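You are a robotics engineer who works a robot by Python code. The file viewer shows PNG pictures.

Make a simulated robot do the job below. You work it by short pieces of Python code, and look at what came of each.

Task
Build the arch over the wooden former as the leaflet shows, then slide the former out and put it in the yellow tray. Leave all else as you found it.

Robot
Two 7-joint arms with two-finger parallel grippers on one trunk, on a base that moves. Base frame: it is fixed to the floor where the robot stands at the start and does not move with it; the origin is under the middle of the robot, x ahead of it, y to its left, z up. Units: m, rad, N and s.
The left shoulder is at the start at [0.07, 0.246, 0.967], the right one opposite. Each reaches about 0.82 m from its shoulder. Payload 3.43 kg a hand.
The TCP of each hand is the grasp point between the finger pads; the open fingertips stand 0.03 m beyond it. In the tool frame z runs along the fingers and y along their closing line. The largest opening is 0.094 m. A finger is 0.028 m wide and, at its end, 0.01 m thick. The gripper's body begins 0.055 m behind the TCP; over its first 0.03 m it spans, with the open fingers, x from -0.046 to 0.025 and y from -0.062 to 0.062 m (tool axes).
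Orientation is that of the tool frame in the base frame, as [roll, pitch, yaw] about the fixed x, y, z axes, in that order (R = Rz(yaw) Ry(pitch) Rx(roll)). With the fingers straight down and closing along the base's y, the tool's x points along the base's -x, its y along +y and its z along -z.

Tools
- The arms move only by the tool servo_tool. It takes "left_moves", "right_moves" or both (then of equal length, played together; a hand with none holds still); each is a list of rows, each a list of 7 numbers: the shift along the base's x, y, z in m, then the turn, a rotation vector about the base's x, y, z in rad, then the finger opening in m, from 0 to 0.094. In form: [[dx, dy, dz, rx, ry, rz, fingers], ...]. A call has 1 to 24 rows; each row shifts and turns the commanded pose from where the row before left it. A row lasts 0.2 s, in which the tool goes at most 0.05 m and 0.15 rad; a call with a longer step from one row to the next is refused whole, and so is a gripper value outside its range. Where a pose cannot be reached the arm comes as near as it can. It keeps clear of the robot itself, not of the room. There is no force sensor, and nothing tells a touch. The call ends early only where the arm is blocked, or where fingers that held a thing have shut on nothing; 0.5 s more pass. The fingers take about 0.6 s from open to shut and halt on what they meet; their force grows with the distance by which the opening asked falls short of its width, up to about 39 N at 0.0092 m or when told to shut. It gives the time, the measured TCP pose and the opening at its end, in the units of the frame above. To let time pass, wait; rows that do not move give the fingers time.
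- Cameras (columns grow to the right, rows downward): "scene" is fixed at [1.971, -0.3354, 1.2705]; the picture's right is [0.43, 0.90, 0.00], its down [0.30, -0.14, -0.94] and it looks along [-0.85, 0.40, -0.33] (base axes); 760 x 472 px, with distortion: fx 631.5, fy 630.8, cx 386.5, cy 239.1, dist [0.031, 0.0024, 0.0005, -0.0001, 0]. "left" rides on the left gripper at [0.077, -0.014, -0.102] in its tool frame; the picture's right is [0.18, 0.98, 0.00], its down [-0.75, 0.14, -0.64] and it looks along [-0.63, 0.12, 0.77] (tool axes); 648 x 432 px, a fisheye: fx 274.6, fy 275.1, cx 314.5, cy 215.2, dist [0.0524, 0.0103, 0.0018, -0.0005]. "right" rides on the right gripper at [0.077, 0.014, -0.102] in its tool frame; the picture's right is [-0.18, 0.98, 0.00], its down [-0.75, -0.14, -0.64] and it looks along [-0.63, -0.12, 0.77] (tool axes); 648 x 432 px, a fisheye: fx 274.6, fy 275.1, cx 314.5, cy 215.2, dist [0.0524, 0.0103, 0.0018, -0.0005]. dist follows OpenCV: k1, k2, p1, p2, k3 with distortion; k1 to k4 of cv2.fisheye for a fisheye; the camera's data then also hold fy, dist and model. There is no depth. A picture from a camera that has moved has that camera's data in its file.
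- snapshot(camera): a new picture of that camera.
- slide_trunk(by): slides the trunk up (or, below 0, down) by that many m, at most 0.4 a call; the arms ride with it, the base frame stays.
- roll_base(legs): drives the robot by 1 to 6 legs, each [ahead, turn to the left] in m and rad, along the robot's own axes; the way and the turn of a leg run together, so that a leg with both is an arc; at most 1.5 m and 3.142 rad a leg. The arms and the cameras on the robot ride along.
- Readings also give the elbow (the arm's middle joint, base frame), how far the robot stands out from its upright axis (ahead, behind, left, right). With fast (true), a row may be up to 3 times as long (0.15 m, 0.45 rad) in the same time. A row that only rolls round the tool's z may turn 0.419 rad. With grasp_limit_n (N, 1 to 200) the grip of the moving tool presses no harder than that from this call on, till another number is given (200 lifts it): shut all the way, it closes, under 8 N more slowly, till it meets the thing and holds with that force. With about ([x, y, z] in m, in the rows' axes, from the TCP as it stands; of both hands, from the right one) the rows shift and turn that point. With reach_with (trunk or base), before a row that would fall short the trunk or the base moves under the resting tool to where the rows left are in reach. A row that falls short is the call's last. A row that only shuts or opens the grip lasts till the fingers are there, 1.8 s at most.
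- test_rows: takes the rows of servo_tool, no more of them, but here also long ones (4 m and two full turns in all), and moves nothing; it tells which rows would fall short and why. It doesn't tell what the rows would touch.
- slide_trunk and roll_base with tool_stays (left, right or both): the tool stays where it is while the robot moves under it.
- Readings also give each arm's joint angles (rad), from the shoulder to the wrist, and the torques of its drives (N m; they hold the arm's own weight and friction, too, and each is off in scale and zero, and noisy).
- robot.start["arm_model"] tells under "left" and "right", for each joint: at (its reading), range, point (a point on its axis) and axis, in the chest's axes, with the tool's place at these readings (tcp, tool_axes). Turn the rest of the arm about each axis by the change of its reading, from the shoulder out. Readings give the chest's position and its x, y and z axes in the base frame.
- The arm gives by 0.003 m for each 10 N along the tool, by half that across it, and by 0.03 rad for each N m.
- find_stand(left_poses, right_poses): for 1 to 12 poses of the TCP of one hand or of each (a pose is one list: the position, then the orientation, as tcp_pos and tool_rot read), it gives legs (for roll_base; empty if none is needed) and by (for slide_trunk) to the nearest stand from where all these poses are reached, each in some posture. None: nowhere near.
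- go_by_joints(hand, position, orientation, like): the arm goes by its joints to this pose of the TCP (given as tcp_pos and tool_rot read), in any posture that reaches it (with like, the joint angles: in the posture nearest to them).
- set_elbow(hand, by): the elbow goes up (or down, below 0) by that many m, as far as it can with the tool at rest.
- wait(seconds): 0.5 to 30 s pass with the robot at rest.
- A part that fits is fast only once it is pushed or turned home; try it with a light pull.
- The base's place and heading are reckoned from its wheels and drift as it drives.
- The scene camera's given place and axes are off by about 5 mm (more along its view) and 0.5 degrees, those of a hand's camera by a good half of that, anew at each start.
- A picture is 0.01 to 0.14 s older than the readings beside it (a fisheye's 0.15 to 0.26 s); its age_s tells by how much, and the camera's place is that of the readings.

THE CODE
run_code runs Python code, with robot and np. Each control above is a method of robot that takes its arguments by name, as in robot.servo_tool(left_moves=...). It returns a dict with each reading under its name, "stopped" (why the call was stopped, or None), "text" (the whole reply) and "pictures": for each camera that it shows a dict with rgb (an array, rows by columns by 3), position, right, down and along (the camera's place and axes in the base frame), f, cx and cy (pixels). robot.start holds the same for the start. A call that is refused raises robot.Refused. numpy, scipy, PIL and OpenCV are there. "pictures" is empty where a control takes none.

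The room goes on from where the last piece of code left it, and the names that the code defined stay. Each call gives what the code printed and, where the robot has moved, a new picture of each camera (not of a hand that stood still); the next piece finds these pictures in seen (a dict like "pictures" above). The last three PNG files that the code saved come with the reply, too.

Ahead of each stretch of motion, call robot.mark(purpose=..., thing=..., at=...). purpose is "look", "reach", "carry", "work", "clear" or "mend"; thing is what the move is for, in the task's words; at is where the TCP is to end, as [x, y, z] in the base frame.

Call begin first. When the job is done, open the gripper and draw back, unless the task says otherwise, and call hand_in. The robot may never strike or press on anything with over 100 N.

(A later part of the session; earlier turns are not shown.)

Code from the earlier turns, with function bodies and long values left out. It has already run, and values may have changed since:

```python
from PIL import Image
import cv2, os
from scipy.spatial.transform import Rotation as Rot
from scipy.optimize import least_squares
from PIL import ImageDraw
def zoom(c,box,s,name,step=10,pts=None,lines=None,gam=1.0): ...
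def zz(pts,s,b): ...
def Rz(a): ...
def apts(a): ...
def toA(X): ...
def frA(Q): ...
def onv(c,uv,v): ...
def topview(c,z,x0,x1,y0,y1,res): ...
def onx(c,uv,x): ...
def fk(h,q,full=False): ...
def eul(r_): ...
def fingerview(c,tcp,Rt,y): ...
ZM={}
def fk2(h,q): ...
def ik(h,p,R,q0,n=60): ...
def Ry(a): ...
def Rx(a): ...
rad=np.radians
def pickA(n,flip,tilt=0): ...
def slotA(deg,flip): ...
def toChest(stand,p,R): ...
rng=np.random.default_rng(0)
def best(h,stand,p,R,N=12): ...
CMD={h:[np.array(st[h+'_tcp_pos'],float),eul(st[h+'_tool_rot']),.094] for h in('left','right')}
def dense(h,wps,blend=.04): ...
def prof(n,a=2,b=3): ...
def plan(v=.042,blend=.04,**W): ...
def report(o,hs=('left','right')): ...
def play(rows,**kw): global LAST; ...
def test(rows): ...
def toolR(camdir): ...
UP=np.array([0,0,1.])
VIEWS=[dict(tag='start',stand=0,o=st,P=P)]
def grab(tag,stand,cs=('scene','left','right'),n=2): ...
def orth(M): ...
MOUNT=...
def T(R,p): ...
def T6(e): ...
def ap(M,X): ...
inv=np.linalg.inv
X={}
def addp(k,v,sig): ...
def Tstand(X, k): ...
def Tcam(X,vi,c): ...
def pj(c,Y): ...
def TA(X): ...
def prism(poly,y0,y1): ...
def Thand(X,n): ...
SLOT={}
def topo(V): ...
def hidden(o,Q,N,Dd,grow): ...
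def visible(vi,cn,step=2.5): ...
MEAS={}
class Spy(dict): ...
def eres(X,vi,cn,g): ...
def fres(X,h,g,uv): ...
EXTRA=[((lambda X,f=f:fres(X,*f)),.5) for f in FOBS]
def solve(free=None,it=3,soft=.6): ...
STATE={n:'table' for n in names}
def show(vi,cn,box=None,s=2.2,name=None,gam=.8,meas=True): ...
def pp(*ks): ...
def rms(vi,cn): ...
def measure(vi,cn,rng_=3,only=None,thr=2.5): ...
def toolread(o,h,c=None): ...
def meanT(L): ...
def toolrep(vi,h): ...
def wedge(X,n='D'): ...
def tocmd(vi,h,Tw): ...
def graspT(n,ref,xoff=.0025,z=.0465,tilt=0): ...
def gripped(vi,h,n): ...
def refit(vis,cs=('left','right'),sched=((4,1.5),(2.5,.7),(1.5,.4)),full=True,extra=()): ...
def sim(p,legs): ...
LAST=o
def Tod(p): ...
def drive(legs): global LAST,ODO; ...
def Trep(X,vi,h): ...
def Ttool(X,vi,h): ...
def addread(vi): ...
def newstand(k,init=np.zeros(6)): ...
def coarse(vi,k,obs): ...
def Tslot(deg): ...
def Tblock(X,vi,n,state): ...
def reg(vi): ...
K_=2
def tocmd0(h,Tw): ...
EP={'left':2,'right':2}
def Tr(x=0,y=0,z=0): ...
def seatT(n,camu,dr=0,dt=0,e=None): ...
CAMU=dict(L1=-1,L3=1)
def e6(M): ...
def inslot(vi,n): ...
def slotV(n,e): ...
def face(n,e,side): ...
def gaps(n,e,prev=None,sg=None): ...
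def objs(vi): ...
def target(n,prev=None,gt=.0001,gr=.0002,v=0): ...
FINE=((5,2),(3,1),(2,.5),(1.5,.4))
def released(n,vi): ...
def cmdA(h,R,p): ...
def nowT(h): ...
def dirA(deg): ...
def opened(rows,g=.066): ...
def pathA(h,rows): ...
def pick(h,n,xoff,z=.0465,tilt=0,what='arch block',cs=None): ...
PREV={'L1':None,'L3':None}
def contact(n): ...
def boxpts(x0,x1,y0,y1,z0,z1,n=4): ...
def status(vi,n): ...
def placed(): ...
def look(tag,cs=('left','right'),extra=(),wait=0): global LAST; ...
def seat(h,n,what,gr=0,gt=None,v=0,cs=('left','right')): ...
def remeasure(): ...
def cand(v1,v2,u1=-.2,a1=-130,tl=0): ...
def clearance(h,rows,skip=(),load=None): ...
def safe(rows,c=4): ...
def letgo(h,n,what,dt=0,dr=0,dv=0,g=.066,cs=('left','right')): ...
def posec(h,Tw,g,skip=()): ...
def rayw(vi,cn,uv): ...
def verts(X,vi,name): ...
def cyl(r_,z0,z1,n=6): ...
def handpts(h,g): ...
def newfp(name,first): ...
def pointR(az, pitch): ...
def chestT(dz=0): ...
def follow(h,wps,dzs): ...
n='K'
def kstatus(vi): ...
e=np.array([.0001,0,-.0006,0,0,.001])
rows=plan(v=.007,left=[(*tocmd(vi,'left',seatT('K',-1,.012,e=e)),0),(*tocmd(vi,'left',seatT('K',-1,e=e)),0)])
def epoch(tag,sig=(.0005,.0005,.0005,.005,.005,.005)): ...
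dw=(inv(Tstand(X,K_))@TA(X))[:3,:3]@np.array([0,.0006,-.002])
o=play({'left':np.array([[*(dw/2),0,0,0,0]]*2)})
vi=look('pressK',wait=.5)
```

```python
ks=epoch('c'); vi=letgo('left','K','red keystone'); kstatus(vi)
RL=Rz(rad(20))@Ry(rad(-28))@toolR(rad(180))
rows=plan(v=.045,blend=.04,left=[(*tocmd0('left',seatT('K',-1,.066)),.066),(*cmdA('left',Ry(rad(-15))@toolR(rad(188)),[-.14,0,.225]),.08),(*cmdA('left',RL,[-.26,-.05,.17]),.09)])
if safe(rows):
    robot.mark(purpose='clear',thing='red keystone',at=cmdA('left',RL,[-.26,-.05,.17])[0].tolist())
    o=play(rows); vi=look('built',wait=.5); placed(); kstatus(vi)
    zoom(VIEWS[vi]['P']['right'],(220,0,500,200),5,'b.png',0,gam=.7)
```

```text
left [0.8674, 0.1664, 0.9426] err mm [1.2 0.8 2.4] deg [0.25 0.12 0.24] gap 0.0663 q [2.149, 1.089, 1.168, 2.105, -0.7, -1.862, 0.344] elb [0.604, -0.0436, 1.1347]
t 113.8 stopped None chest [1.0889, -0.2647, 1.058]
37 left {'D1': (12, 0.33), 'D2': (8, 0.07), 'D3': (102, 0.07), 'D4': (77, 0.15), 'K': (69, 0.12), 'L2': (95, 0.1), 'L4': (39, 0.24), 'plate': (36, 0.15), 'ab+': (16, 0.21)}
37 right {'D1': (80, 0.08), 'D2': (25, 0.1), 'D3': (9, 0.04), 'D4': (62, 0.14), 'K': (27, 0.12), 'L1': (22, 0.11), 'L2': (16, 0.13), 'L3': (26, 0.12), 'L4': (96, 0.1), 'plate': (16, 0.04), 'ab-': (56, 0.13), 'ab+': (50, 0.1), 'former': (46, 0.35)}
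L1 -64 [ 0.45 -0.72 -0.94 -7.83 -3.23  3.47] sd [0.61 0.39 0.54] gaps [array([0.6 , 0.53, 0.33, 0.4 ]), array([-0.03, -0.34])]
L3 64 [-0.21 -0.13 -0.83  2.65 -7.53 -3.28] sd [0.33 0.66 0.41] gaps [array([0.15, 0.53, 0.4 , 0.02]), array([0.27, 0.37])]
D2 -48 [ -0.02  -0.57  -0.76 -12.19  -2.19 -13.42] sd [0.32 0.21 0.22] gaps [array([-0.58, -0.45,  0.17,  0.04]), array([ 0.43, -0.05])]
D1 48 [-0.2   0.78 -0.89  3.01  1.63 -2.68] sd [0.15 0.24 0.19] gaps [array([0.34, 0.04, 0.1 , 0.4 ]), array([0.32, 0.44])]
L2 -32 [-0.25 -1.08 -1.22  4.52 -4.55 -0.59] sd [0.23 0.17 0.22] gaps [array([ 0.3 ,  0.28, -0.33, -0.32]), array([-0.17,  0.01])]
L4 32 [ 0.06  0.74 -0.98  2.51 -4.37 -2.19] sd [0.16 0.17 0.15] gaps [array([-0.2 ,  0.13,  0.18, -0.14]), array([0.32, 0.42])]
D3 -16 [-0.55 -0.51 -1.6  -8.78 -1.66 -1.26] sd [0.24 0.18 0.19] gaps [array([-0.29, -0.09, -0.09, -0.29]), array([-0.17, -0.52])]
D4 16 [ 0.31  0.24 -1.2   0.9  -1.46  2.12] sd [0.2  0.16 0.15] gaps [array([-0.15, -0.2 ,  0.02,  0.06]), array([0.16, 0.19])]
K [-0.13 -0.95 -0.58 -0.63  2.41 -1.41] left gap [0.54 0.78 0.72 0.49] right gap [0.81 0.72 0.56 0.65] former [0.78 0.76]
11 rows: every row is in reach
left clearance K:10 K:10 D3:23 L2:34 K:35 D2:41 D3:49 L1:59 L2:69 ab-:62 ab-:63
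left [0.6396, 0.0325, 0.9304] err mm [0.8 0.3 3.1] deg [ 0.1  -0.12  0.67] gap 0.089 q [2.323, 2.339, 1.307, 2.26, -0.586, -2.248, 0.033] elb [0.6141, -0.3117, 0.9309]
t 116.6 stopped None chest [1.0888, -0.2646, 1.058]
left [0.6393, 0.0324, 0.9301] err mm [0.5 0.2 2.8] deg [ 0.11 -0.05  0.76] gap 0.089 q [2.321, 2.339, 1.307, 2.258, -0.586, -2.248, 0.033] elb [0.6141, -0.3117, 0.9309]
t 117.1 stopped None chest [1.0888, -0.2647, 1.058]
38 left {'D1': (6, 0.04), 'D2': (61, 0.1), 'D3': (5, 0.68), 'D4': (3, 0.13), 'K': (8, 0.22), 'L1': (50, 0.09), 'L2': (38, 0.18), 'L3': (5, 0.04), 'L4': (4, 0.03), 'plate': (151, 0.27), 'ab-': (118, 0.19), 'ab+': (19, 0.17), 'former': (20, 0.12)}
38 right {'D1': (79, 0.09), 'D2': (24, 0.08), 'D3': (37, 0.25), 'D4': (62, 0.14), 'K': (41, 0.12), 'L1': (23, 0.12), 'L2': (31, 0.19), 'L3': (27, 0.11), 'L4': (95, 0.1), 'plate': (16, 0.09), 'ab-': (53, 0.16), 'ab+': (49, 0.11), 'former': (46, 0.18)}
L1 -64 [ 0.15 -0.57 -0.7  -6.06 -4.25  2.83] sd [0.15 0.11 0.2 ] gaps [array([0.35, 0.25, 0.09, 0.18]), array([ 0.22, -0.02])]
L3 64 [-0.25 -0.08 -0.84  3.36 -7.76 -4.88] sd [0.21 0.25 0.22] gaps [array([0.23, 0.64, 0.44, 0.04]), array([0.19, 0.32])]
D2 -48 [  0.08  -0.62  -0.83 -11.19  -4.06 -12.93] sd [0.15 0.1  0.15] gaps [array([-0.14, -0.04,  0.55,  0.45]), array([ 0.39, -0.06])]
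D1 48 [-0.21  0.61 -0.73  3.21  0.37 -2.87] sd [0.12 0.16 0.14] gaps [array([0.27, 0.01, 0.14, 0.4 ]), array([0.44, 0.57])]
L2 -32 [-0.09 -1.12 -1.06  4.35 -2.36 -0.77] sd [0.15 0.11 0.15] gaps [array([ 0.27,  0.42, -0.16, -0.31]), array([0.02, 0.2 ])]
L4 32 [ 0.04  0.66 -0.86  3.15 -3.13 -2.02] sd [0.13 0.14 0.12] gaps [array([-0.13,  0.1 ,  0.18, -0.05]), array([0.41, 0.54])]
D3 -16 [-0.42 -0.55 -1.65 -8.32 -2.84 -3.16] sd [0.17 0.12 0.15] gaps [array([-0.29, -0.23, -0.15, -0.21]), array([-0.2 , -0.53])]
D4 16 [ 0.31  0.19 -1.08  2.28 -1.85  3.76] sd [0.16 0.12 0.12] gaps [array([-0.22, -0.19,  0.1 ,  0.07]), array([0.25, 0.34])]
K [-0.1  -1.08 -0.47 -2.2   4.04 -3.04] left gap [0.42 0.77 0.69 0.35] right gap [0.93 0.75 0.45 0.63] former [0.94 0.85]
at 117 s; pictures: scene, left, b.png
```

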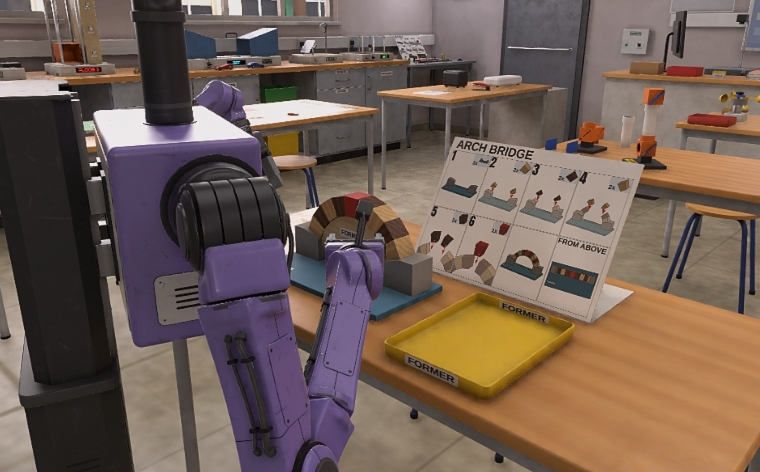

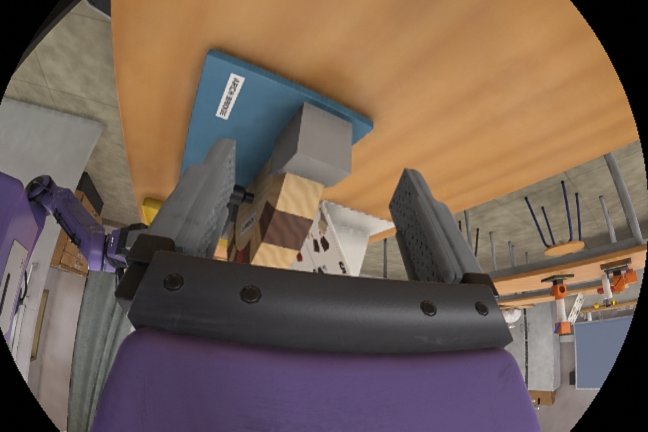

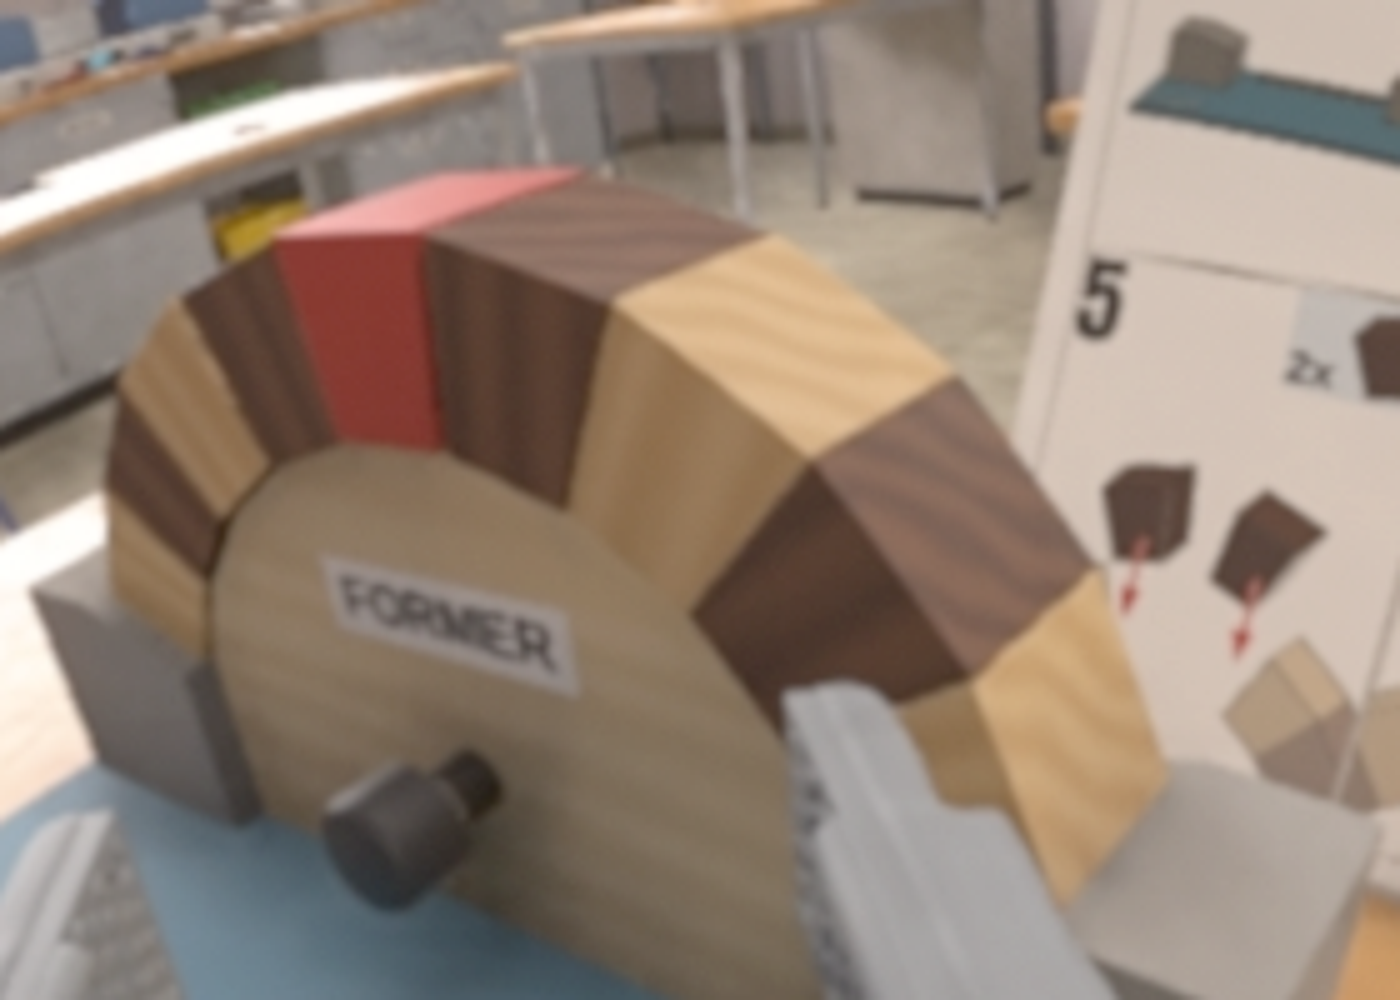

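```python
# knob silhouette fit: cylinder along v
def knobpts(k):
    u,z,r_,v0,v1=k; a=np.linspace(0,2*np.pi,48,endpoint=False)
    return np.concatenate([np.c_[u+rr*np.cos(a),np.full(48,v),z+rr*np.sin(a)] for rr,v in((r_-.0015,v0),(r_,v0+.0015),(r_,v1))])
def projA(vi,cn,Q): return pj(VIEWS[vi]['P'][cn],ap(inv(Tcam(X,vi,cn))@TA(X),np.atleast_2d(Q)))
KO={(14,'left'):zz([(490,304),(520,308),(480,423),(510,426),(435,362)],3.8,(140,0)),(30,'left'):zz([(465,331),(500,336),(455,453),(490,456),(415,392)],3.8,(140,0)),
    (9,'left'):zz([(470,354),(500,359),(460,471),(490,473),(421,410)],3.8,(140,0)),(20,'right'):zz([(850,384),(880,381),(855,503),(885,500),(918,442)],3.8,(140,0))}
def kres(k):
    out=[]
    for (vi,cn),uv in KO.items():
        hl=cv2.convexHull(projA(vi,cn,knobpts(np.r_[k,-.038])).astype(np.float32)*10); out+=[cv2.pointPolygonTest(hl,(float(a*10),float(b*10)),True)/10 for a,b in uv]
    return out
f=least_squares(lambda k:kres(k-1),np.array([0,.056,.014,-.056])+1,diff_step=1e-4); KN=f.x-1; print(KN,f.fun.round(1))
ims=[]
for vi,cn in list(KO)+[(18,'right'),(38,'right')]:
    q=projA(vi,cn,knobpts(np.r_[KN,-.038])); c=q.mean(0).astype(int); ims.append(np.array(zoom(VIEWS[vi]['P'][cn],(c[0]-35,c[1]-35,c[0]+35,c[1]+35),6,None,0,lines=[q[:48],q[48:96],q[96:]],gam=.6)))
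Image.fromarray(np.vstack([np.hstack(ims[:3]),np.hstack(ims[3:])])).save('a.png')
def topA(vi,cn,z,u0,u1,v0,v1,res):
    U,Vv=np.meshgrid(np.arange(u0,u1,res),np.arange(v1,v0,-res)); q=projA(vi,cn,np.c_[U.ravel(),Vv.ravel(),np.full(U.size,z)]).astype(np.float32)
    im=Image.fromarray(cv2.remap(VIEWS[vi]['P'][cn]['rgb'],q[:,0].reshape(U.shape),q[:,1].reshape(U.shape),cv2.INTER_CUBIC)); d=ImageDraw.Draw(im)
    for a in np.arange(np.ceil(u0*20)/20,u1,.05):
        for b in np.arange(np.ceil(v0*20)/20,v1,.05):
            x_,y_=(a-u0)/res,(v1-b)/res; d.ellipse([x_-1,y_-1,x_+1,y_+1],fill=(0,0,255)); d.text((x_+2,y_),'%.2f,%.2f'%(a,b),fill=(0,0,255))
    return np.array(im)
Image.fromarray(np.hstack([topA(7,'right',.026,.2,.54,-.27,.13,.0005),topA(0,'scene',.026,.2,.54,-.27,.13,.0005)])).save('b.png')
def knobT(pitch,back=0,up=0):
    R=pointR(90,pitch); return TA(X)@T(R,np.array([KN[0],-.047-back,KN[1]+up])-R[:,2]*.019)
rows=plan(right=[(*tocmd0('right',knobT(25,.035,.015)),.05),(*tocmd0('right',knobT(25)),.05),(*tocmd0('right',knobT(25,.06)),.05)]); test(rows); clearance('right',rows)
print(LAST['text'])
```

```text
[ 0.      0.0557  0.0135 -0.0553] [-0.2 -0.1  0.   0.3  0.1  0.3  0.4 -0.1  0.3  0.2 -0.2  0.  -0.3  0.3 -0.3 -0.3  0.   0.1 -0.3 -0. ]
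12 rows: right hand would fall short: row 4, 5, 6, 7, 8, 11, 12 (row 4: the arm would meet the robot's body; short by 0.016 m and 0.105 rad; the last pose is in reach with the trunk moved by 0.05 m; with reach_with the robot looks for a place from which the rows are in reach)
right clearance ab+:42 ab+:41 ab+:40 ab+:39 knob:35 knob:26 knob:20 knob:13 knob:8 knob:9 knob:12 plate:25
time: 117.1
left_tcp_pos: [0.6393, 0.0324, 0.9301]
left_tool_rot: [-3.141, 0.49, -2.447]
left_finger_gap: 0.089
left_joint angles: [2.321, 2.339, 1.307, 2.258, -0.586, -2.248, 0.033]
left_joint torques: [0.56, -8.15, 6.44, 1.67, 0.37, 0.27, 0.0]
left_elbow: [0.6141, -0.3117, 0.9309]
right_tcp_pos: [1.0214, 0.0883, 0.8898]
right_tool_rot: [-3.114, -1.479, 2.671]
right_finger_gap: 0.0721
right_joint angles: [-0.005, 0.438, 2.372, 2.365, -2.3, -0.66, 3.016]
right_joint torques: [6.15, -1.59, 2.32, 7.86, 0.02, 0.74, 0.05]
right_elbow: [1.4415, -0.1819, 0.7857]
trunk travel left (down, up): [-0.637, 0.203]
robot x, y, heading: [1.088, -0.2666, 1.543]
stands out: [0.407, 0.272, 0.587, 0.424]
chest position: [1.0888, -0.2647, 1.058]
chest axes: [[0.0223, 0.9998, 0.0], [-0.9998, 0.0223, -0.0002], [-0.0001, 0.0001, 1.0]]
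at 117 s; pictures: scene, a.png, b.png
```

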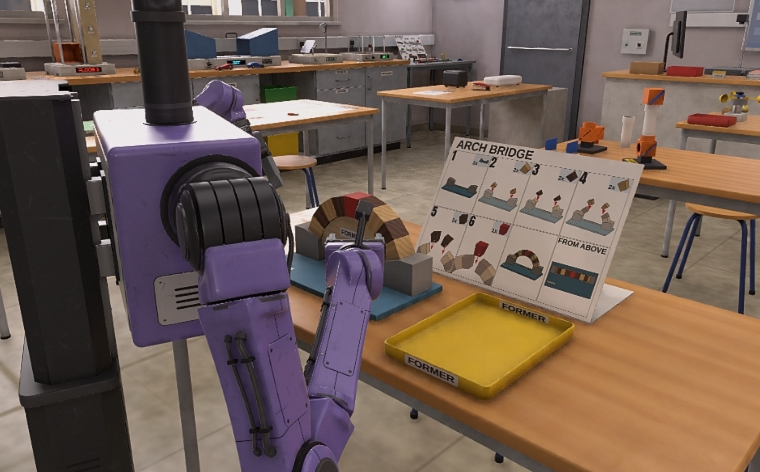

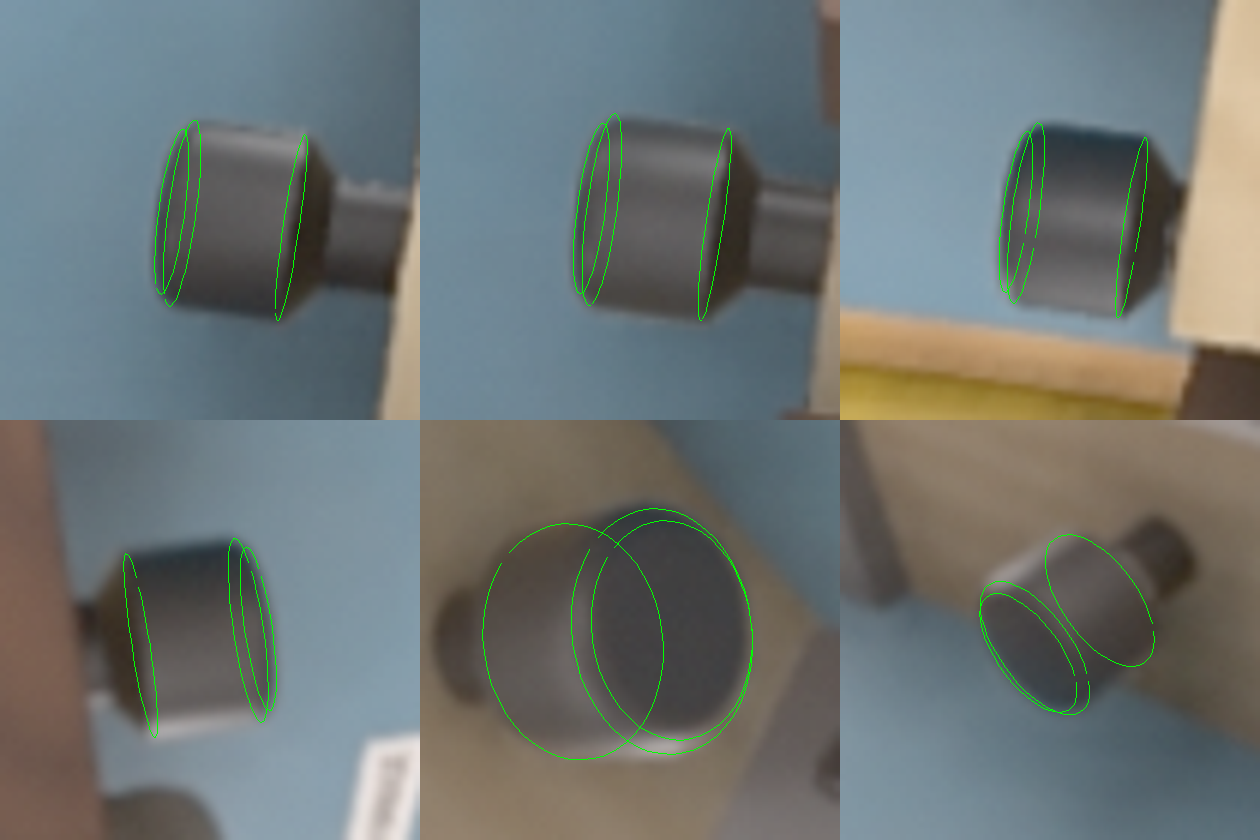

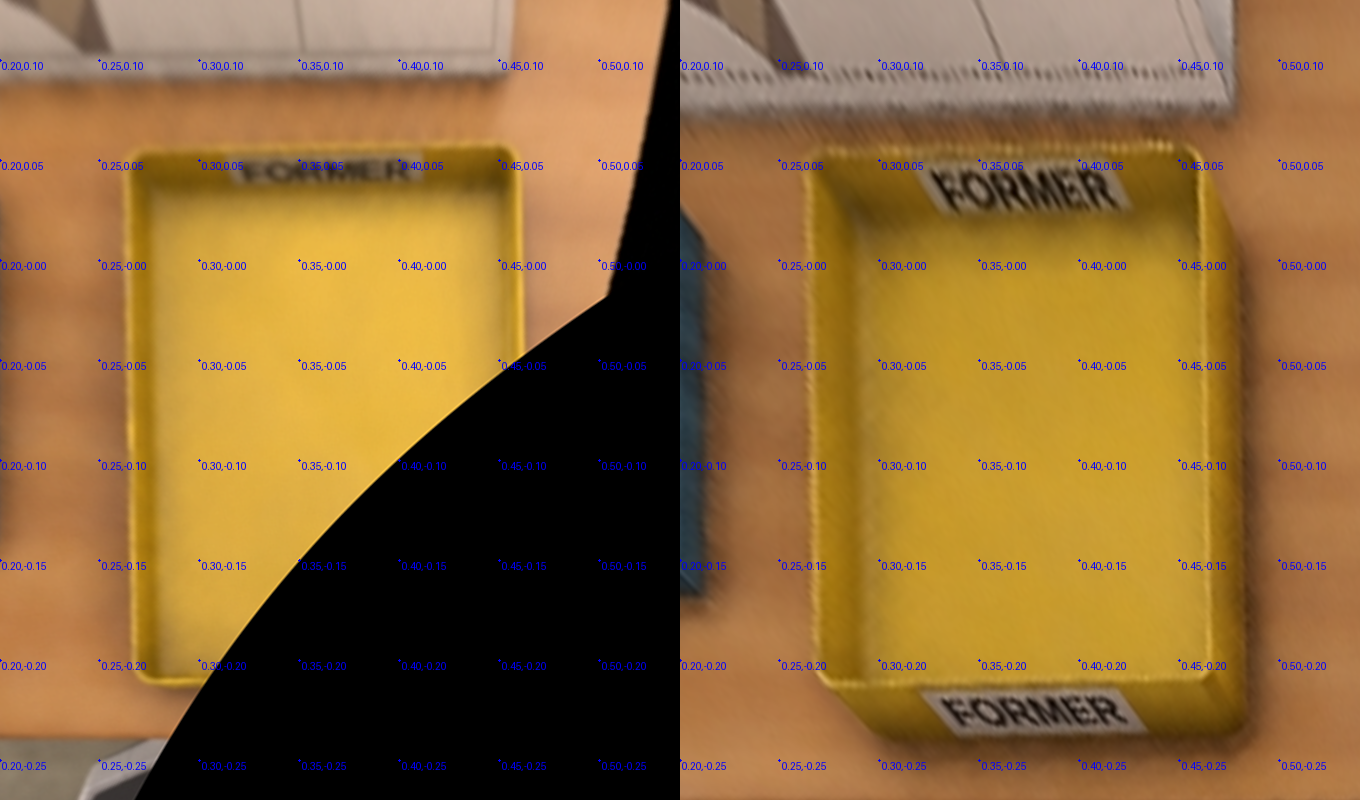

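```python
PIT=25
TFH=inv(knobT(PIT))@TA(X)     # former (arch axes) in the tool frame
def formerT(yaw,pitch,c):     # tool pose with the former's middle at c, tipped back by pitch
    return TA(X)@T(Rz(rad(yaw))@Rx(rad(-pitch)),c)@Tr(0,0,-.073)@inv(TFH)
def family(h,Tw,dz=0,back=0,N=60,show_=True):
    p,R=tocmd0(h,Tw); M=inv(chestT(dz)@Tr(-back))@T(R,p); lim=ZM[h][4]; out=[]
    for k in range(N):
        q0=rng.uniform(lim[:,0],lim[:,1]); q0[2]=abs(q0[2]); q,e=ik(h,M[:3,3],M[:3,:3],q0,60)
        if e<5e-4 and q[2]>-.3: out.append(np.r_[q,ap(inv(TA(X))@Tstand(X,K_)@chestT(dz)@Tr(-back),fk2(h,q)[2][3])])
    out=np.array(out)
    for sg in(-1,1):
        o_=out[np.sign(out[:,5])==sg] if len(out) else out
        if len(o_):
            o_=o_[np.argsort(o_[:,-1])]; print(o_[np.unique(np.linspace(0,len(o_)-1,5).astype(int))].round(2))
for dz,back in((.15,0),):
    for nm,Tw in(('now',Tr(0,0,dz)@nowT('right')),('now stays',nowT('right')),('knob',knobT(PIT)),('pulled',knobT(PIT,.07)),('mid',formerT(-40,45,[.24,-.11,.15])),('tray',formerT(-88.7,90,[.3645,-.077,.026])),('tray+',formerT(91.3,90,[.3645,-.077,.026]))):
        print(dz,back,nm); family('right',Tw,dz,back)
```

```text
0.15 0 now
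[[-0.04  0.41  2.4   2.38 -2.27 -0.7   2.98  0.41 -0.53  0.17]
 [ 0.2   0.6   2.21  2.38 -2.53 -0.53 -2.93  0.48 -0.49  0.2 ]
 [ 0.34  0.68  2.09  2.38 -2.71 -0.47 -2.67  0.5  -0.47  0.23]
 [ 1.5   0.7   1.09  2.37  2.61 -0.74 -0.96  0.56 -0.34  0.42]
 [ 2.15  0.13  0.59  2.37  2.78 -1.35 -0.09  0.43 -0.27  0.59]]
[[-0.07  0.38  2.42  2.37  0.53  0.73 -0.58  0.4  -0.53  0.17]
 [ 0.34  0.68  2.1   2.37  0.2   0.48  0.22  0.5  -0.47  0.22]
 [ 0.81  0.79  1.69  2.37 -0.39  0.47  1.06  0.55 -0.42  0.3 ]
 [ 1.15  0.79  1.38  2.37 -0.71  0.57  1.49  0.56 -0.38  0.35]
 [ 2.24 -0.02  0.55  2.37 -1.12  1.48  2.38  0.39 -0.27  0.61]]
0.15 0 now stays
[[ 0.15  0.62  2.04  2.   -1.8  -0.04  2.23  0.47 -0.51  0.2 ]
 [ 0.19  0.63  2.    2.   -2.85 -0.01 -3.    0.48 -0.5   0.21]
 [ 0.19  0.63  2.    2.   -2.86 -0.01 -2.98  0.48 -0.5   0.21]
 [ 0.2   0.64  1.99  2.    2.31 -0.01 -1.86  0.48 -0.5   0.21]
 [ 1.45  0.32  0.67  2.    2.34 -1.16 -0.38  0.49 -0.27  0.39]]
[[-0.34  0.21  2.56  2.    1.17  0.64 -1.52  0.34 -0.59  0.17]
 [ 0.19  0.64  2.    2.   -0.01  0.01  0.44  0.48 -0.5   0.21]
 [ 0.46  0.7   1.72  2.   -1.51  0.22  1.99  0.51 -0.46  0.23]
 [ 1.22  0.53  0.92  2.   -1.47  0.87  2.09  0.52 -0.32  0.34]
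 [ 1.8  -0.4   0.25  2.   -1.28  1.88  2.3   0.3  -0.21  0.48]]
0.15 0 knob
[[ 0.18 -0.13  1.79  1.42  2.59 -1.24 -1.51  0.28 -0.43  0.17]
 [ 0.29 -0.11  1.69  1.42  2.71 -1.33 -1.41  0.29 -0.4   0.18]
 [ 0.43 -0.1   1.57  1.42  2.86 -1.43 -1.28  0.31 -0.37  0.19]
 [ 0.98 -0.25  1.05  1.42 -2.77 -1.7  -0.7   0.31 -0.26  0.28]
 [ 1.2  -0.4   0.86  1.42 -2.51 -1.7  -0.48  0.28 -0.24  0.34]]
[[ 0.06 -0.16  1.9   1.42 -1.31  1.13  0.9   0.26 -0.45  0.17]
 [ 0.32 -0.11  1.66  1.42 -1.16  1.36  1.    0.3  -0.39  0.18]
 [ 0.46 -0.1   1.53  1.42 -1.08  1.46  1.06  0.31 -0.36  0.19]
 [ 0.68 -0.13  1.34  1.42 -0.93  1.59  1.17  0.32 -0.32  0.22]
 [ 1.2  -0.4   0.86  1.42 -0.4   1.7   1.63  0.28 -0.24  0.34]]
0.15 0 pulled
[[ 0.02 -0.03  1.74  1.59  2.48 -1.31 -1.49  0.29 -0.48  0.16]
 [ 0.21 -0.01  1.58  1.6   2.69 -1.49 -1.32  0.31 -0.43  0.17]
 [ 0.85 -0.18  1.05  1.59 -2.81 -1.92 -0.65  0.32 -0.29  0.25]
 [ 1.08 -0.33  0.88  1.59 -2.52 -1.97 -0.4   0.29 -0.25  0.3 ]
 [ 1.16 -0.4   0.82  1.59 -2.41 -1.96 -0.31  0.28 -0.24  0.33]]
[[ 0.1  -0.02  1.67  1.59 -1.36  1.39  0.93  0.3  -0.46  0.16]
 [-0.12 -0.06  1.86  1.59 -1.46  1.18  0.89  0.27 -0.51  0.16]
 [ 0.55 -0.05  1.3   1.59 -1.13  1.75  1.07  0.33 -0.35  0.2 ]
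 [ 0.71 -0.11  1.17  1.59 -1.03  1.85  1.15  0.33 -0.32  0.22]
 [ 1.16 -0.4   0.82  1.59 -0.56  1.96  1.55  0.28 -0.24  0.33]]
0.15 0 mid
[[-0.04 -0.24  2.36  2.17 -2.43 -2.86 -1.08  0.24 -0.46  0.17]
 [ 0.8   0.32  1.89  2.17 -1.26 -2.86 -0.07  0.45 -0.33  0.26]
 [ 1.24  0.39  1.57  2.17 -1.38 -2.27 -0.26  0.49 -0.29  0.36]
 [ 2.67 -0.38  0.75  2.17 -0.93 -0.51 -0.86  0.25 -0.33  0.67]
 [ 2.69 -0.4   0.75  2.17 -0.9  -0.49 -0.9   0.24 -0.33  0.67]]
[[-0.04 -0.24  2.36  2.17 -1.88  2.86 -0.52  0.24 -0.46  0.17]
 [ 0.94  0.36  1.8   2.17 -0.39  2.64  0.78  0.47 -0.31  0.29]
 [ 1.42  0.38  1.44  2.17  0.36  2.07  1.44  0.49 -0.27  0.4 ]
 [ 2.01  0.17  1.03  2.17  1.01  1.39  1.92  0.44 -0.26  0.56]
 [ 2.69 -0.4   0.75  2.17  2.    0.49  2.    0.24 -0.33  0.67]]
0.15 0 tray
[[ 0.48  0.46  2.56  1.61 -1.37 -2.07 -0.63  0.48 -0.41  0.22]
 [ 0.63  0.61  2.32  1.61 -1.29 -1.84 -0.69  0.52 -0.4   0.26]
 [ 1.15  0.78  1.6   1.61 -1.08 -1.35 -0.85  0.56 -0.37  0.36]
 [ 1.75  0.6   0.79  1.61 -0.61 -0.87 -1.22  0.54 -0.32  0.47]
 [ 2.05 -0.16 -0.02  1.61  1.04 -0.86 -2.29  0.37 -0.24  0.55]]
[[ 0.56  0.55  2.43  1.61  0.55  1.94  1.22  0.5  -0.41  0.24]
 [ 0.7   0.66  2.21  1.61  0.8   1.75  1.35  0.53 -0.4   0.27]
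 [ 1.5   0.73  1.14  1.61  1.68  1.08  1.55  0.56 -0.35  0.42]
 [ 2.03 -0.35 -0.18  1.61 -2.32  1.02  0.22  0.32 -0.23  0.54]
 [ 2.05 -0.07  0.06  1.61 -2.68  0.8   0.5   0.39 -0.24  0.56]]
0.15 0 tray+
[[ 0.42  0.21  2.43  1.68 -2.04 -2.65  2.9   0.41 -0.39  0.2 ]
 [ 0.47  0.26  2.37  1.68 -1.96 -2.64  2.96  0.42 -0.38  0.2 ]
 [ 1.85  0.19  0.69  1.68 -1.23 -1.31  2.99  0.45 -0.25  0.51]
 [ 1.94  0.07  0.56  1.68 -1.15 -1.15  2.93  0.42 -0.24  0.53]
 [ 2.12 -0.37  0.22  1.68 -0.68 -0.69  2.57  0.3  -0.24  0.56]]
[[ 0.51  0.29  2.32  1.68 -0.95  2.63 -2.33  0.43 -0.38  0.21]
 [ 0.86  0.49  1.89  1.68 -0.28  2.37 -1.8   0.5  -0.35  0.28]
 [ 1.42  0.48  1.23  1.68  0.52  1.86 -1.22  0.52 -0.29  0.4 ]
 [ 1.78  0.27  0.79  1.68  1.04  1.42 -0.93  0.47 -0.26  0.49]
 [ 2.09 -0.26  0.29  1.68  1.9   0.79 -0.86  0.33 -0.23  0.56]]
at 117 s; pictures: none, as the robot has not moved
```

```python
robot.mark(purpose='reach',thing='wooden former',at=tocmd0('right',knobT(PIT))[0].tolist())
z0=LAST['trunk travel left (down, up)'][1]
o=robot.slide_trunk(by=.15,tool_stays='right'); LAST=o
dz=z0-o['trunk travel left (down, up)'][1]; CMD['left'][0]=CMD['left'][0]+dz*UP; print(dz); report(o); print(o['text'][-200:])
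for h in MOUNT: EP[h]='T'; addp('offT'+h,X['off2'+h],[.004]*3+[.015]*3)
def look(tag,cs=('left','right'),extra=(),wait=0):
    global LAST
    if wait: LAST=robot.wait(seconds=wait); report(LAST,('right',))
    grab(tag,K_,cs=cs); vi=len(VIEWS)-1
    for h in MOUNT: VIEWS[vi]['ep'+h]=EP[h]
    reg(vi); refit([vi],cs=cs,sched=FINE,extra=extra); return vi
for h in MOUNT:
    M=meanT(toolread(o,h)); X['offT'+h]=np.r_[M[:3,3]-CMD[h][0],cv2.Rodrigues(CMD[h][1].T@M[:3,:3])[0].ravel()]
vi=look('raised',extra=['offTleft','offTright']); pp('offTleft','offTright')
rows=plan(right=[(*tocmd0('right',knobT(25,.035,.015)),.05),(*tocmd0('right',knobT(25)),.05),(*tocmd0('right',knobT(25,.07)),.05)]); test(rows); clearance('right',rows)
```

```text
0.15000000000000002
left [0.6393, 0.0334, 1.0797] err mm [0.5 1.2 2.4] deg [ 0.11 -0.05  0.64] gap 0.089 q [2.327, 2.34, 1.307, 2.26, -0.585, -2.253, 0.037] elb [0.614, -0.3115, 1.0796]
right [1.0218, 0.0896, 0.8891] err mm [-0.5  2.8 -4.1] deg [ 0.36 -0.13 -0.42] gap 0.0721 q [0.182, 0.623, 2.005, 1.983, -2.217, -0.003, 2.641] elb [1.485, -0.1451, 0.9653]
t 119.8 stopped None chest [1.0891, -0.2656, 1.2066]
heading: [1.088, -0.2666, 1.543]
stands out: [0.407, 0.272, 0.587, 0.466]
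chest position: [1.0891, -0.2656, 1.2066]
chest axes: [[0.0224, 0.9997, 0.0], [-0.9997, 0.0224, -0.0001], [-0.0001, 0.0, 1.0]]
39 left {'D2': (50, 0.1), 'D3': (24, 0.2), 'D4': (16, 0.22), 'K': (17, 0.12), 'L1': (34, 0.08), 'L2': (44, 0.11), 'L4': (9, 0.15), 'plate': (137, 0.23), 'ab-': (81, 0.15), 'ab+': (18, 0.14), 'former': (24, 0.15)}
39 right {'D1': (80, 0.07), 'D2': (26, 0.12), 'D3': (37, 0.18), 'D4': (62, 0.12), 'K': (41, 0.08), 'L1': (23, 0.12), 'L2': (30, 0.18), 'L3': (27, 0.11), 'L4': (94, 0.08), 'plate': (16, 0.07), 'ab-': (54, 0.09), 'ab+': (50, 0.1), 'former': (47, 0.26)}
offTleft [  0.51   0.22  -0.31  -5.87  -1.68 -10.18] +- [0.75 0.77 0.77 4.01 4.01 3.95]
offTright [-1.16  1.56 -3.59 -3.52  0.81 -5.74] +- [0.72 0.73 0.73 3.98 4.03 3.97]
12 rows: right hand would fall short: row 5, 6, 7, 8 (row 5: the arm would meet the robot's body; short by 0.018 m and 0.122 rad; another posture of the arm reaches the last pose; with reach_with the robot looks for a place from which the rows are in reach)
right clearance ab+:41 ab+:41 ab+:41 ab+:39 knob:34 knob:25 knob:19 knob:11 knob:8 knob:9 knob:20 plate:25
at 120 s; pictures: scene, left
```

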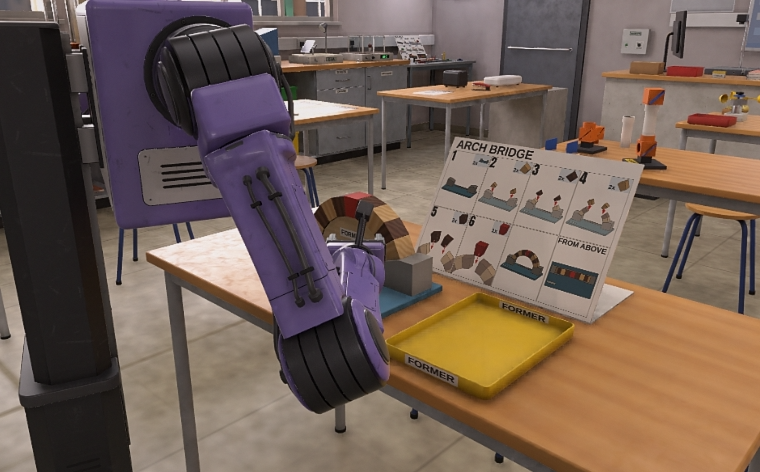

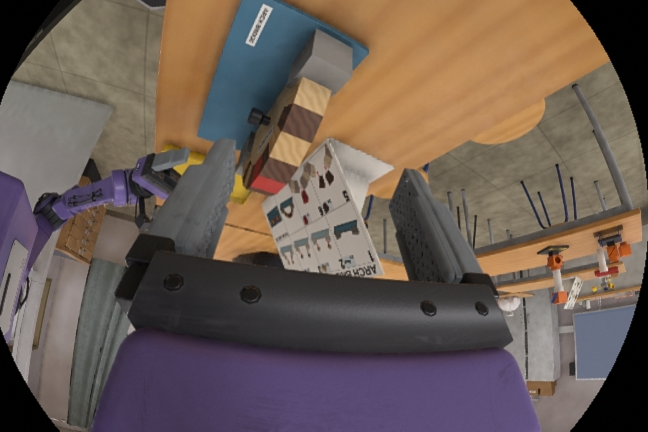

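```python
q0=np.array(LAST['right_joint angles']); AC=inv(TA(X))@Tstand(X,K_)@chestT()
def desc(q):
    t,R,Pp,_=fk2('right',q); M=AC@T(R,t); z=M[:3,2]
    return M[:3,3].round(3),'az',round(np.degrees(np.arctan2(z[1],z[0]))),'pitch',round(-np.degrees(np.arcsin(z[2]))),'roll',round(np.degrees(np.arcsin(M[2,1]))),posec('right',TA(X)@M,.072)[:2],ap(AC,Pp[[3,5]]).round(2).tolist()
print(*desc(q0+[0,0,0,0,0,.4,0]))
p,R=tocmd0('right',knobT(25,.035,.015)); M=inv(chestT())@T(R,p)
q1,e=ik('right',M[:3,3],M[:3,:3],[.7,-.1,1.25,1.5,-.95,1.7,1.15]); print(q1,e)
for t in np.linspace(0,1,9): print(*desc(q0+(q1-q0)*t))
tail=[(*tocmd0('right',knobT(25,.035,.015)),.05),(*tocmd0('right',knobT(25)),.05),(*tocmd0('right',knobT(25,.07)),.05)]
for az,pi,pos in((135,25,[.115,-.12,.09]),(120,0,[.08,-.11,.12]),(110,5,[.05,-.1,.1]),(120,30,[.08,-.11,.08]),(125,-5,[.1,-.12,.13])):
    print(az,pi); test(plan(v=.03,right=[(*cmdA('right',pointR(az,pi),pos),.06)]+tail))
```

```text
[ 0.149 -0.105  0.182] az 124 pitch -11 roll -12 [(56, 'L4'), (60, 'L3')] [[0.48, -0.5, 0.2], [0.25, -0.26, 0.15]]
[ 0.7172 -0.1083  1.2661  1.5665 -0.968   1.753   1.1197] 4.781947457647197e-06
[ 0.118 -0.126  0.129] az 135 pitch 5 roll 0 [(42, 'ab+'), (48, 'D1')] [[0.48, -0.5, 0.2], [0.25, -0.26, 0.15]]
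[ 0.09  -0.112  0.16 ] az 132 pitch -4 roll -5 [(35, 'L3'), (36, 'D1')] [[0.46, -0.48, 0.19], [0.22, -0.25, 0.15]]
[ 0.07  -0.097  0.182] az 127 pitch -10 roll -10 [(22, 'D1'), (22, 'L4')] [[0.44, -0.45, 0.19], [0.18, -0.25, 0.15]]
[ 0.054 -0.084  0.19 ] az 120 pitch -12 roll -15 [(12, 'D4'), (14, 'L4')] [[0.43, -0.43, 0.19], [0.15, -0.25, 0.15]]
[ 0.039 -0.073  0.185] az 113 pitch -9 roll -19 [(4, 'L4'), (5, 'D4')] [[0.41, -0.4, 0.19], [0.11, -0.25, 0.16]]
[ 0.024 -0.069  0.169] az 107 pitch -3 roll -20 [(4, 'D4'), (4, 'L4')] [[0.39, -0.38, 0.19], [0.08, -0.25, 0.16]]
[ 0.011 -0.071  0.143] az 102 pitch 6 roll -17 [(10, 'D4'), (10, 'L4')] [[0.37, -0.35, 0.2], [0.05, -0.26, 0.16]]
[ 0.002 -0.083  0.113] az 97 pitch 15 roll -10 [(25, 'D1'), (25, 'D4')] [[0.35, -0.33, 0.21], [0.02, -0.26, 0.16]]
[ 0.001 -0.101  0.082] az 90 pitch 25 roll 0 [(22, 'knob'), (43, 'plate')] [[0.33, -0.31, 0.23], [0.0, -0.27, 0.16]]
135 25
19 rows: right hand would fall short: row 9, 10, 11, 12, 13, 14 (row 9: the arm would meet the robot's body; short by 0.009 m and 0.052 rad; another posture of the arm reaches the last pose; with reach_with the robot looks for a place from which the rows are in reach)
120 0
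17 rows: right hand would fall short: row 7, 8, 9, 10, 11, 12 (row 7: the arm would meet the robot's body; short by 0.007 m and 0.052 rad; another posture of the arm reaches the last pose; with reach_with the robot looks for a place from which the rows are in reach)
110 5
17 rows: every row is in reach
120 30
18 rows: right hand would fall short: row 7, 8, 9, 10, 11, 12, 13 (row 7: the arm would meet the robot's body; short by 0.006 m and 0.035 rad; another posture of the arm reaches the last pose; with reach_with the robot looks for a place from which the rows are in reach)
125 -5
18 rows: right hand would fall short: row 8, 9, 10, 11, 12, 13 (row 8: the arm would meet the robot's body; short by 0.006 m and 0.052 rad; another posture of the arm reaches the last pose; with reach_with the robot looks for a place from which the rows are in reach)
at 120 s; pictures: scene
```

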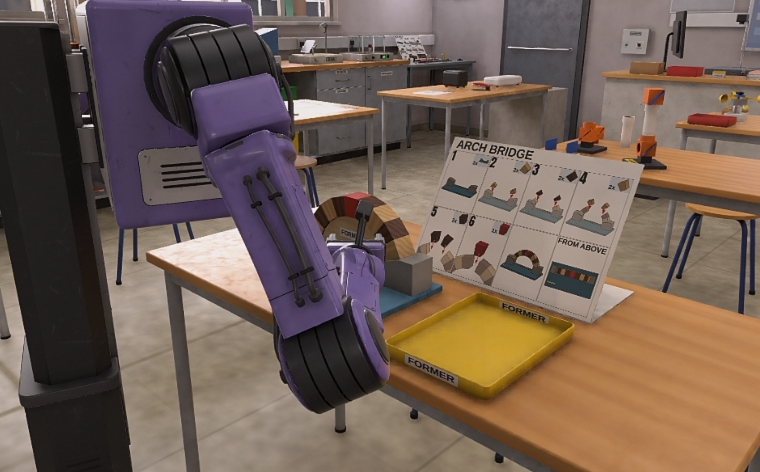

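```python
qs=q0.copy(); qs[4]=-.75; qs[6]=q0[4]+q0[6]+.75
qm=qs+(q1-qs)*.3; print(qm)
for t in np.linspace(0,1,6): print(*desc(q0+(qm-q0)*t))
for t in np.linspace(0,1,6)[1:]: print(*desc(qm+(q1-qm)*t))
```

```text
[ 0.3425  0.4036  1.7833  1.8581 -0.8154  0.5238  1.1577]
[ 0.118 -0.126  0.129] az 135 pitch 5 roll 0 [(42, 'ab+'), (48, 'D1')] [[0.48, -0.5, 0.2], [0.25, -0.26, 0.15]]
[ 0.105 -0.118  0.143] az 133 pitch 1 roll -3 [(40, 'L3'), (41, 'D1')] [[0.47, -0.49, 0.2], [0.24, -0.26, 0.15]]
[ 0.097 -0.107  0.148] az 130 pitch -1 roll -5 [(31, 'D1'), (31, 'L3')] [[0.46, -0.48, 0.19], [0.22, -0.25, 0.15]]
[ 0.089 -0.096  0.144] az 126 pitch 1 roll -7 [(21, 'D1'), (21, 'L4')] [[0.45, -0.47, 0.19], [0.2, -0.25, 0.15]]
[ 0.08  -0.089  0.129] az 123 pitch 6 roll -8 [(15, 'D1'), (16, 'L3')] [[0.44, -0.45, 0.19], [0.18, -0.25, 0.15]]
[ 0.067 -0.09   0.105] az 122 pitch 13 roll -8 [(15, 'L3'), (15, 'ab+')] [[0.44, -0.44, 0.19], [0.17, -0.25, 0.15]]
[ 0.045 -0.084  0.096] az 117 pitch 17 roll -8 [(12, 'L3'), (13, 'D1')] [[0.42, -0.41, 0.19], [0.13, -0.25, 0.15]]
[ 0.026 -0.084  0.089] az 111 pitch 21 roll -8 [(15, 'knob'), (17, 'former')] [[0.39, -0.39, 0.19], [0.09, -0.25, 0.16]]
[ 0.012 -0.087  0.084] az 105 pitch 24 roll -6 [(17, 'knob'), (25, 'former')] [[0.37, -0.36, 0.2], [0.06, -0.25, 0.16]]
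[ 0.003 -0.093  0.082] az 98 pitch 25 roll -3 [(18, 'knob'), (34, 'D1')] [[0.35, -0.34, 0.21], [0.03, -0.26, 0.16]]
[ 0.001 -0.101  0.082] az 90 pitch 25 roll 0 [(22, 'knob'), (43, 'plate')] [[0.33, -0.31, 0.23], [0.0, -0.27, 0.16]]
at 120 s; pictures: none, as the robot has not moved
```

```python
Tm=TA(X)@T(pointR(124,13),[.08,-.128,.105]); Mr=inv(Tstand(X,K_))@Tm; M=inv(chestT())@Mr
qm,e=ik('right',M[:3,3],M[:3,:3],qm); print(qm,e); cl=[]
for t in np.linspace(0,1,6): d=desc(q0+(qm-q0)*t); print(*d); cl.append(d[7][0][0])
if min(cl)>35:
    robot.mark(purpose='reach',thing='wooden former',at=tocmd0('right',knobT(PIT))[0].tolist())
    o=robot.go_by_joints(hand='right',position=Mr[:3,3].tolist(),orientation=Rot.from_matrix(Mr[:3,:3]).as_euler('xyz').tolist(),like=qm.tolist()); LAST=o
    CMD['right']=[Mr[:3,3].copy(),Mr[:3,:3].copy(),CMD['right'][2]]; report(o)
    EP['right']='J'; addp('offJright',np.zeros(6),[.002]*3+[.008]*3)
    rows=plan(v=.03,right=[(*tocmd0('right',knobT(25,.035,.015)),.05),(*tocmd0('right',knobT(25)),.05),(*tocmd0('right',knobT(25,.07)),.05)]); test(rows); clearance('right',rows)
```

```text
[ 0.3079  0.517   1.7478  1.9683 -0.9044  0.5234  1.0906] 1.9992224726637684e-05
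[ 0.118 -0.126  0.129] az 135 pitch 5 roll 0 [(42, 'ab+'), (48, 'D1')] [[0.48, -0.5, 0.2], [0.25, -0.26, 0.15]]
[ 0.106 -0.126  0.142] az 134 pitch 1 roll -1 [(49, 'D1'), (49, 'L3')] [[0.47, -0.5, 0.2], [0.24, -0.26, 0.15]]
[ 0.099 -0.123  0.148] az 131 pitch -1 roll -1 [(47, 'D1'), (47, 'L3')] [[0.47, -0.49, 0.2], [0.22, -0.27, 0.15]]
[ 0.094 -0.121  0.143] az 128 pitch 1 roll -2 [(45, 'D1'), (45, 'L3')] [[0.47, -0.48, 0.2], [0.21, -0.27, 0.15]]
[ 0.088 -0.121  0.128] az 125 pitch 6 roll -1 [(41, 'ab+'), (45, 'L3')] [[0.46, -0.47, 0.2], [0.2, -0.28, 0.15]]
[ 0.08  -0.128  0.105] az 124 pitch 13 roll 0 [(45, 'ab+'), (52, 'L3')] [[0.46, -0.47, 0.19], [0.18, -0.28, 0.15]]
left [0.6393, 0.0333, 1.0799] err mm [0.5 1.1 2.6] deg [ 0.11 -0.05  0.64] gap 0.089 q [2.325, 2.34, 1.307, 2.26, -0.583, -2.253, 0.037] elb [0.614, -0.3115, 1.0796]
right [0.9854, 0.0733, 0.8651] err mm [ 0.2  0.4 -0.2] deg [ 0.11  0.13 -0.21] gap 0.0721 q [0.33, 0.518, 1.721, 1.965, -0.935, 0.545, 1.126] elb [1.455, -0.111, 0.9591]
t 121.9 stopped None chest [1.089, -0.2656, 1.2065]
14 rows: every row is in reach
right clearance ab+:45 ab+:44 ab+:42 knob:40 knob:32 knob:25 knob:20 knob:16 knob:9 knob:8 knob:9 knob:12 plate:25 plate:25
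at 122 s; pictures: scene, right
```

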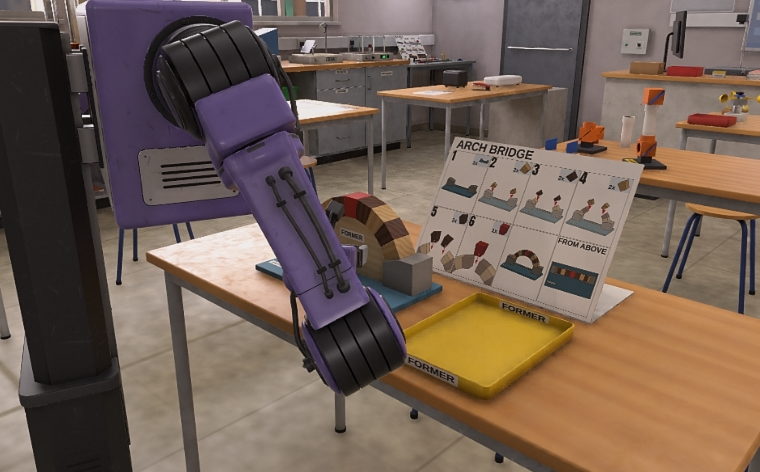

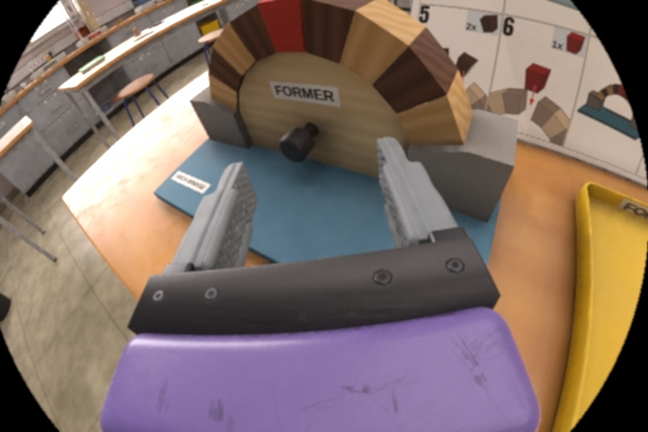

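```python
vi=look('front',cs=('right',),extra=['offJright'])
rows=plan(v=.03,blend=.03,right=[(*tocmd0('right',knobT(25,.04,.012)),.052),(*tocmd0('right',knobT(25,-.002)),.044)])
if safe(rows):
    robot.mark(purpose='reach',thing='wooden former',at=tocmd0('right',knobT(PIT))[0].tolist())
    o=play(rows); vi=look('atknob',wait=.5,extra=['offJright']); placed(); kstatus(vi)
    def toolerr(vi): 
        M=inv(TA(X))@Ttool(X,vi,'right'); N=inv(TA(X))@knobT(25); print('pad centre',(ap(M,[0,0,.019])*1e3).round(2),'rot',(cv2.Rodrigues(M[:3,:3]@N[:3,:3].T)[0].ravel()*1e3).round(1))
    toolerr(vi); pp('fp2','fs')
    q=projA(vi,'right',knobpts(np.r_[KN,-.038])); zoom(VIEWS[vi]['P']['right'],(240,110,400,240),8,'a.png',10,lines=[q[:48],q[48:96],q[96:]],gam=.6); show(vi,'right',name='b.png')
```

```text
40 right {'D1': (108, 0.1), 'D2': (33, 0.12), 'D3': (53, 0.14), 'D4': (44, 0.11), 'K': (27, 0.09), 'L1': (28, 0.1), 'L2': (40, 0.2), 'L3': (86, 0.14), 'L4': (99, 0.09), 'plate': (43, 0.09), 'ab-': (71, 0.15), 'ab+': (89, 0.14), 'former': (52, 0.37)}
11 rows: every row is in reach
right clearance ab+:45 ab+:44 ab+:43 knob:40 knob:33 knob:26 knob:20 knob:15 knob:7 knob:6 knob:6
right [0.8887, 0.1067, 0.8238] err mm [ 0.4 -1.5  0.2] deg [ 0.1   0.1  -0.34] gap 0.0438 q [0.476, -0.119, 1.518, 1.403, -1.073, 1.468, 1.061] elb [1.2768, -0.0689, 0.9537]
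t 125.0 stopped None chest [1.0889, -0.264, 1.2056]
right [0.8881, 0.1068, 0.8238] err mm [-0.2 -1.4  0.2] deg [ 0.03  0.12 -0.18] gap 0.0438 q [0.478, -0.117, 1.52, 1.403, -1.07, 1.466, 1.061] elb [1.2768, -0.0689, 0.9537]
t 125.5 stopped None chest [1.089, -0.264, 1.2056]
41 left {'D2': (49, 0.1), 'D3': (23, 0.18), 'D4': (17, 0.16), 'K': (17, 0.08), 'L1': (34, 0.14), 'L2': (44, 0.11), 'L4': (8, 0.15), 'plate': (100, 0.26), 'ab-': (81, 0.19), 'ab+': (17, 0.14), 'former': (18, 0.18)}
41 right {'D1': (40, 0.14), 'D2': (77, 0.09), 'D3': (62, 0.23), 'D4': (26, 0.16), 'K': (27, 0.23), 'L1': (63, 0.15), 'L2': (113, 0.2), 'L3': (43, 0.21), 'L4': (34, 0.21), 'plate': (84, 0.08), 'ab-': (130, 0.18), 'ab+': (154, 0.16), 'former': (70, 0.29)}
L1 -64 [ 0.06 -0.5  -0.76 -2.63 -3.34  3.55] sd [0.11 0.07 0.13] gaps [array([0.31, 0.24, 0.07, 0.14]), array([0.24, 0.14])]
L3 64 [-0.42 -0.35 -0.6   6.43 -1.8  -4.55] sd [0.11 0.1  0.09] gaps [array([0.59, 0.74, 0.58, 0.43]), array([0.27, 0.53])]
D2 -48 [  0.1   -0.56  -1.05 -11.    -4.8  -11.27] sd [0.1  0.07 0.1 ] gaps [array([-0.08, -0.04,  0.53,  0.49]), array([ 0.28, -0.16])]
D1 48 [-0.12  0.57 -0.62  2.17 -0.02 -2.88] sd [0.09 0.09 0.09] gaps [array([-0.1 , -0.08,  0.05,  0.03]), array([0.49, 0.58])]
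L2 -32 [-0.   -1.07 -1.2  -0.08 -0.33  3.54] sd [0.09 0.07 0.1 ] gaps [array([ 0.28,  0.56, -0.17, -0.45]), array([0.06, 0.06])]
L4 32 [ 0.16  0.69 -0.73  2.4  -2.13 -2.99] sd [0.08 0.09 0.09] gaps [array([-0.11,  0.07,  0.09, -0.09]), array([0.5, 0.6])]
D3 -16 [-0.31 -0.4  -1.59 -3.82  3.19 -4.11] sd [0.11 0.09 0.11] gaps [array([-0.51, -0.27,  0.04, -0.2 ]), array([-0.17, -0.32])]
D4 16 [ 0.36  0.19 -1.07  2.39 -0.18  3.61] sd [0.12 0.1  0.09] gaps [array([-0.18, -0.17,  0.15,  0.14]), array([0.25, 0.34])]
K [ 0.02 -1.04 -0.53 -1.99  2.12 -5.77] left gap [0.49 0.51 0.55 0.53] right gap [0.83 0.8  0.39 0.42] former [0.89 0.81]
pad centre [ -0.76 -46.98  55.88] rot [-0.7 -1.3 -1.4]
fp2 [-0.02  0.08  1.95] +- [0.1  0.04 0.7 ]
fs [99.35 32.87 19.81 95.5 ] +- [0.11 0.12 0.03 5.  ]
at 125 s; pictures: scene, right, a.png, b.png
```

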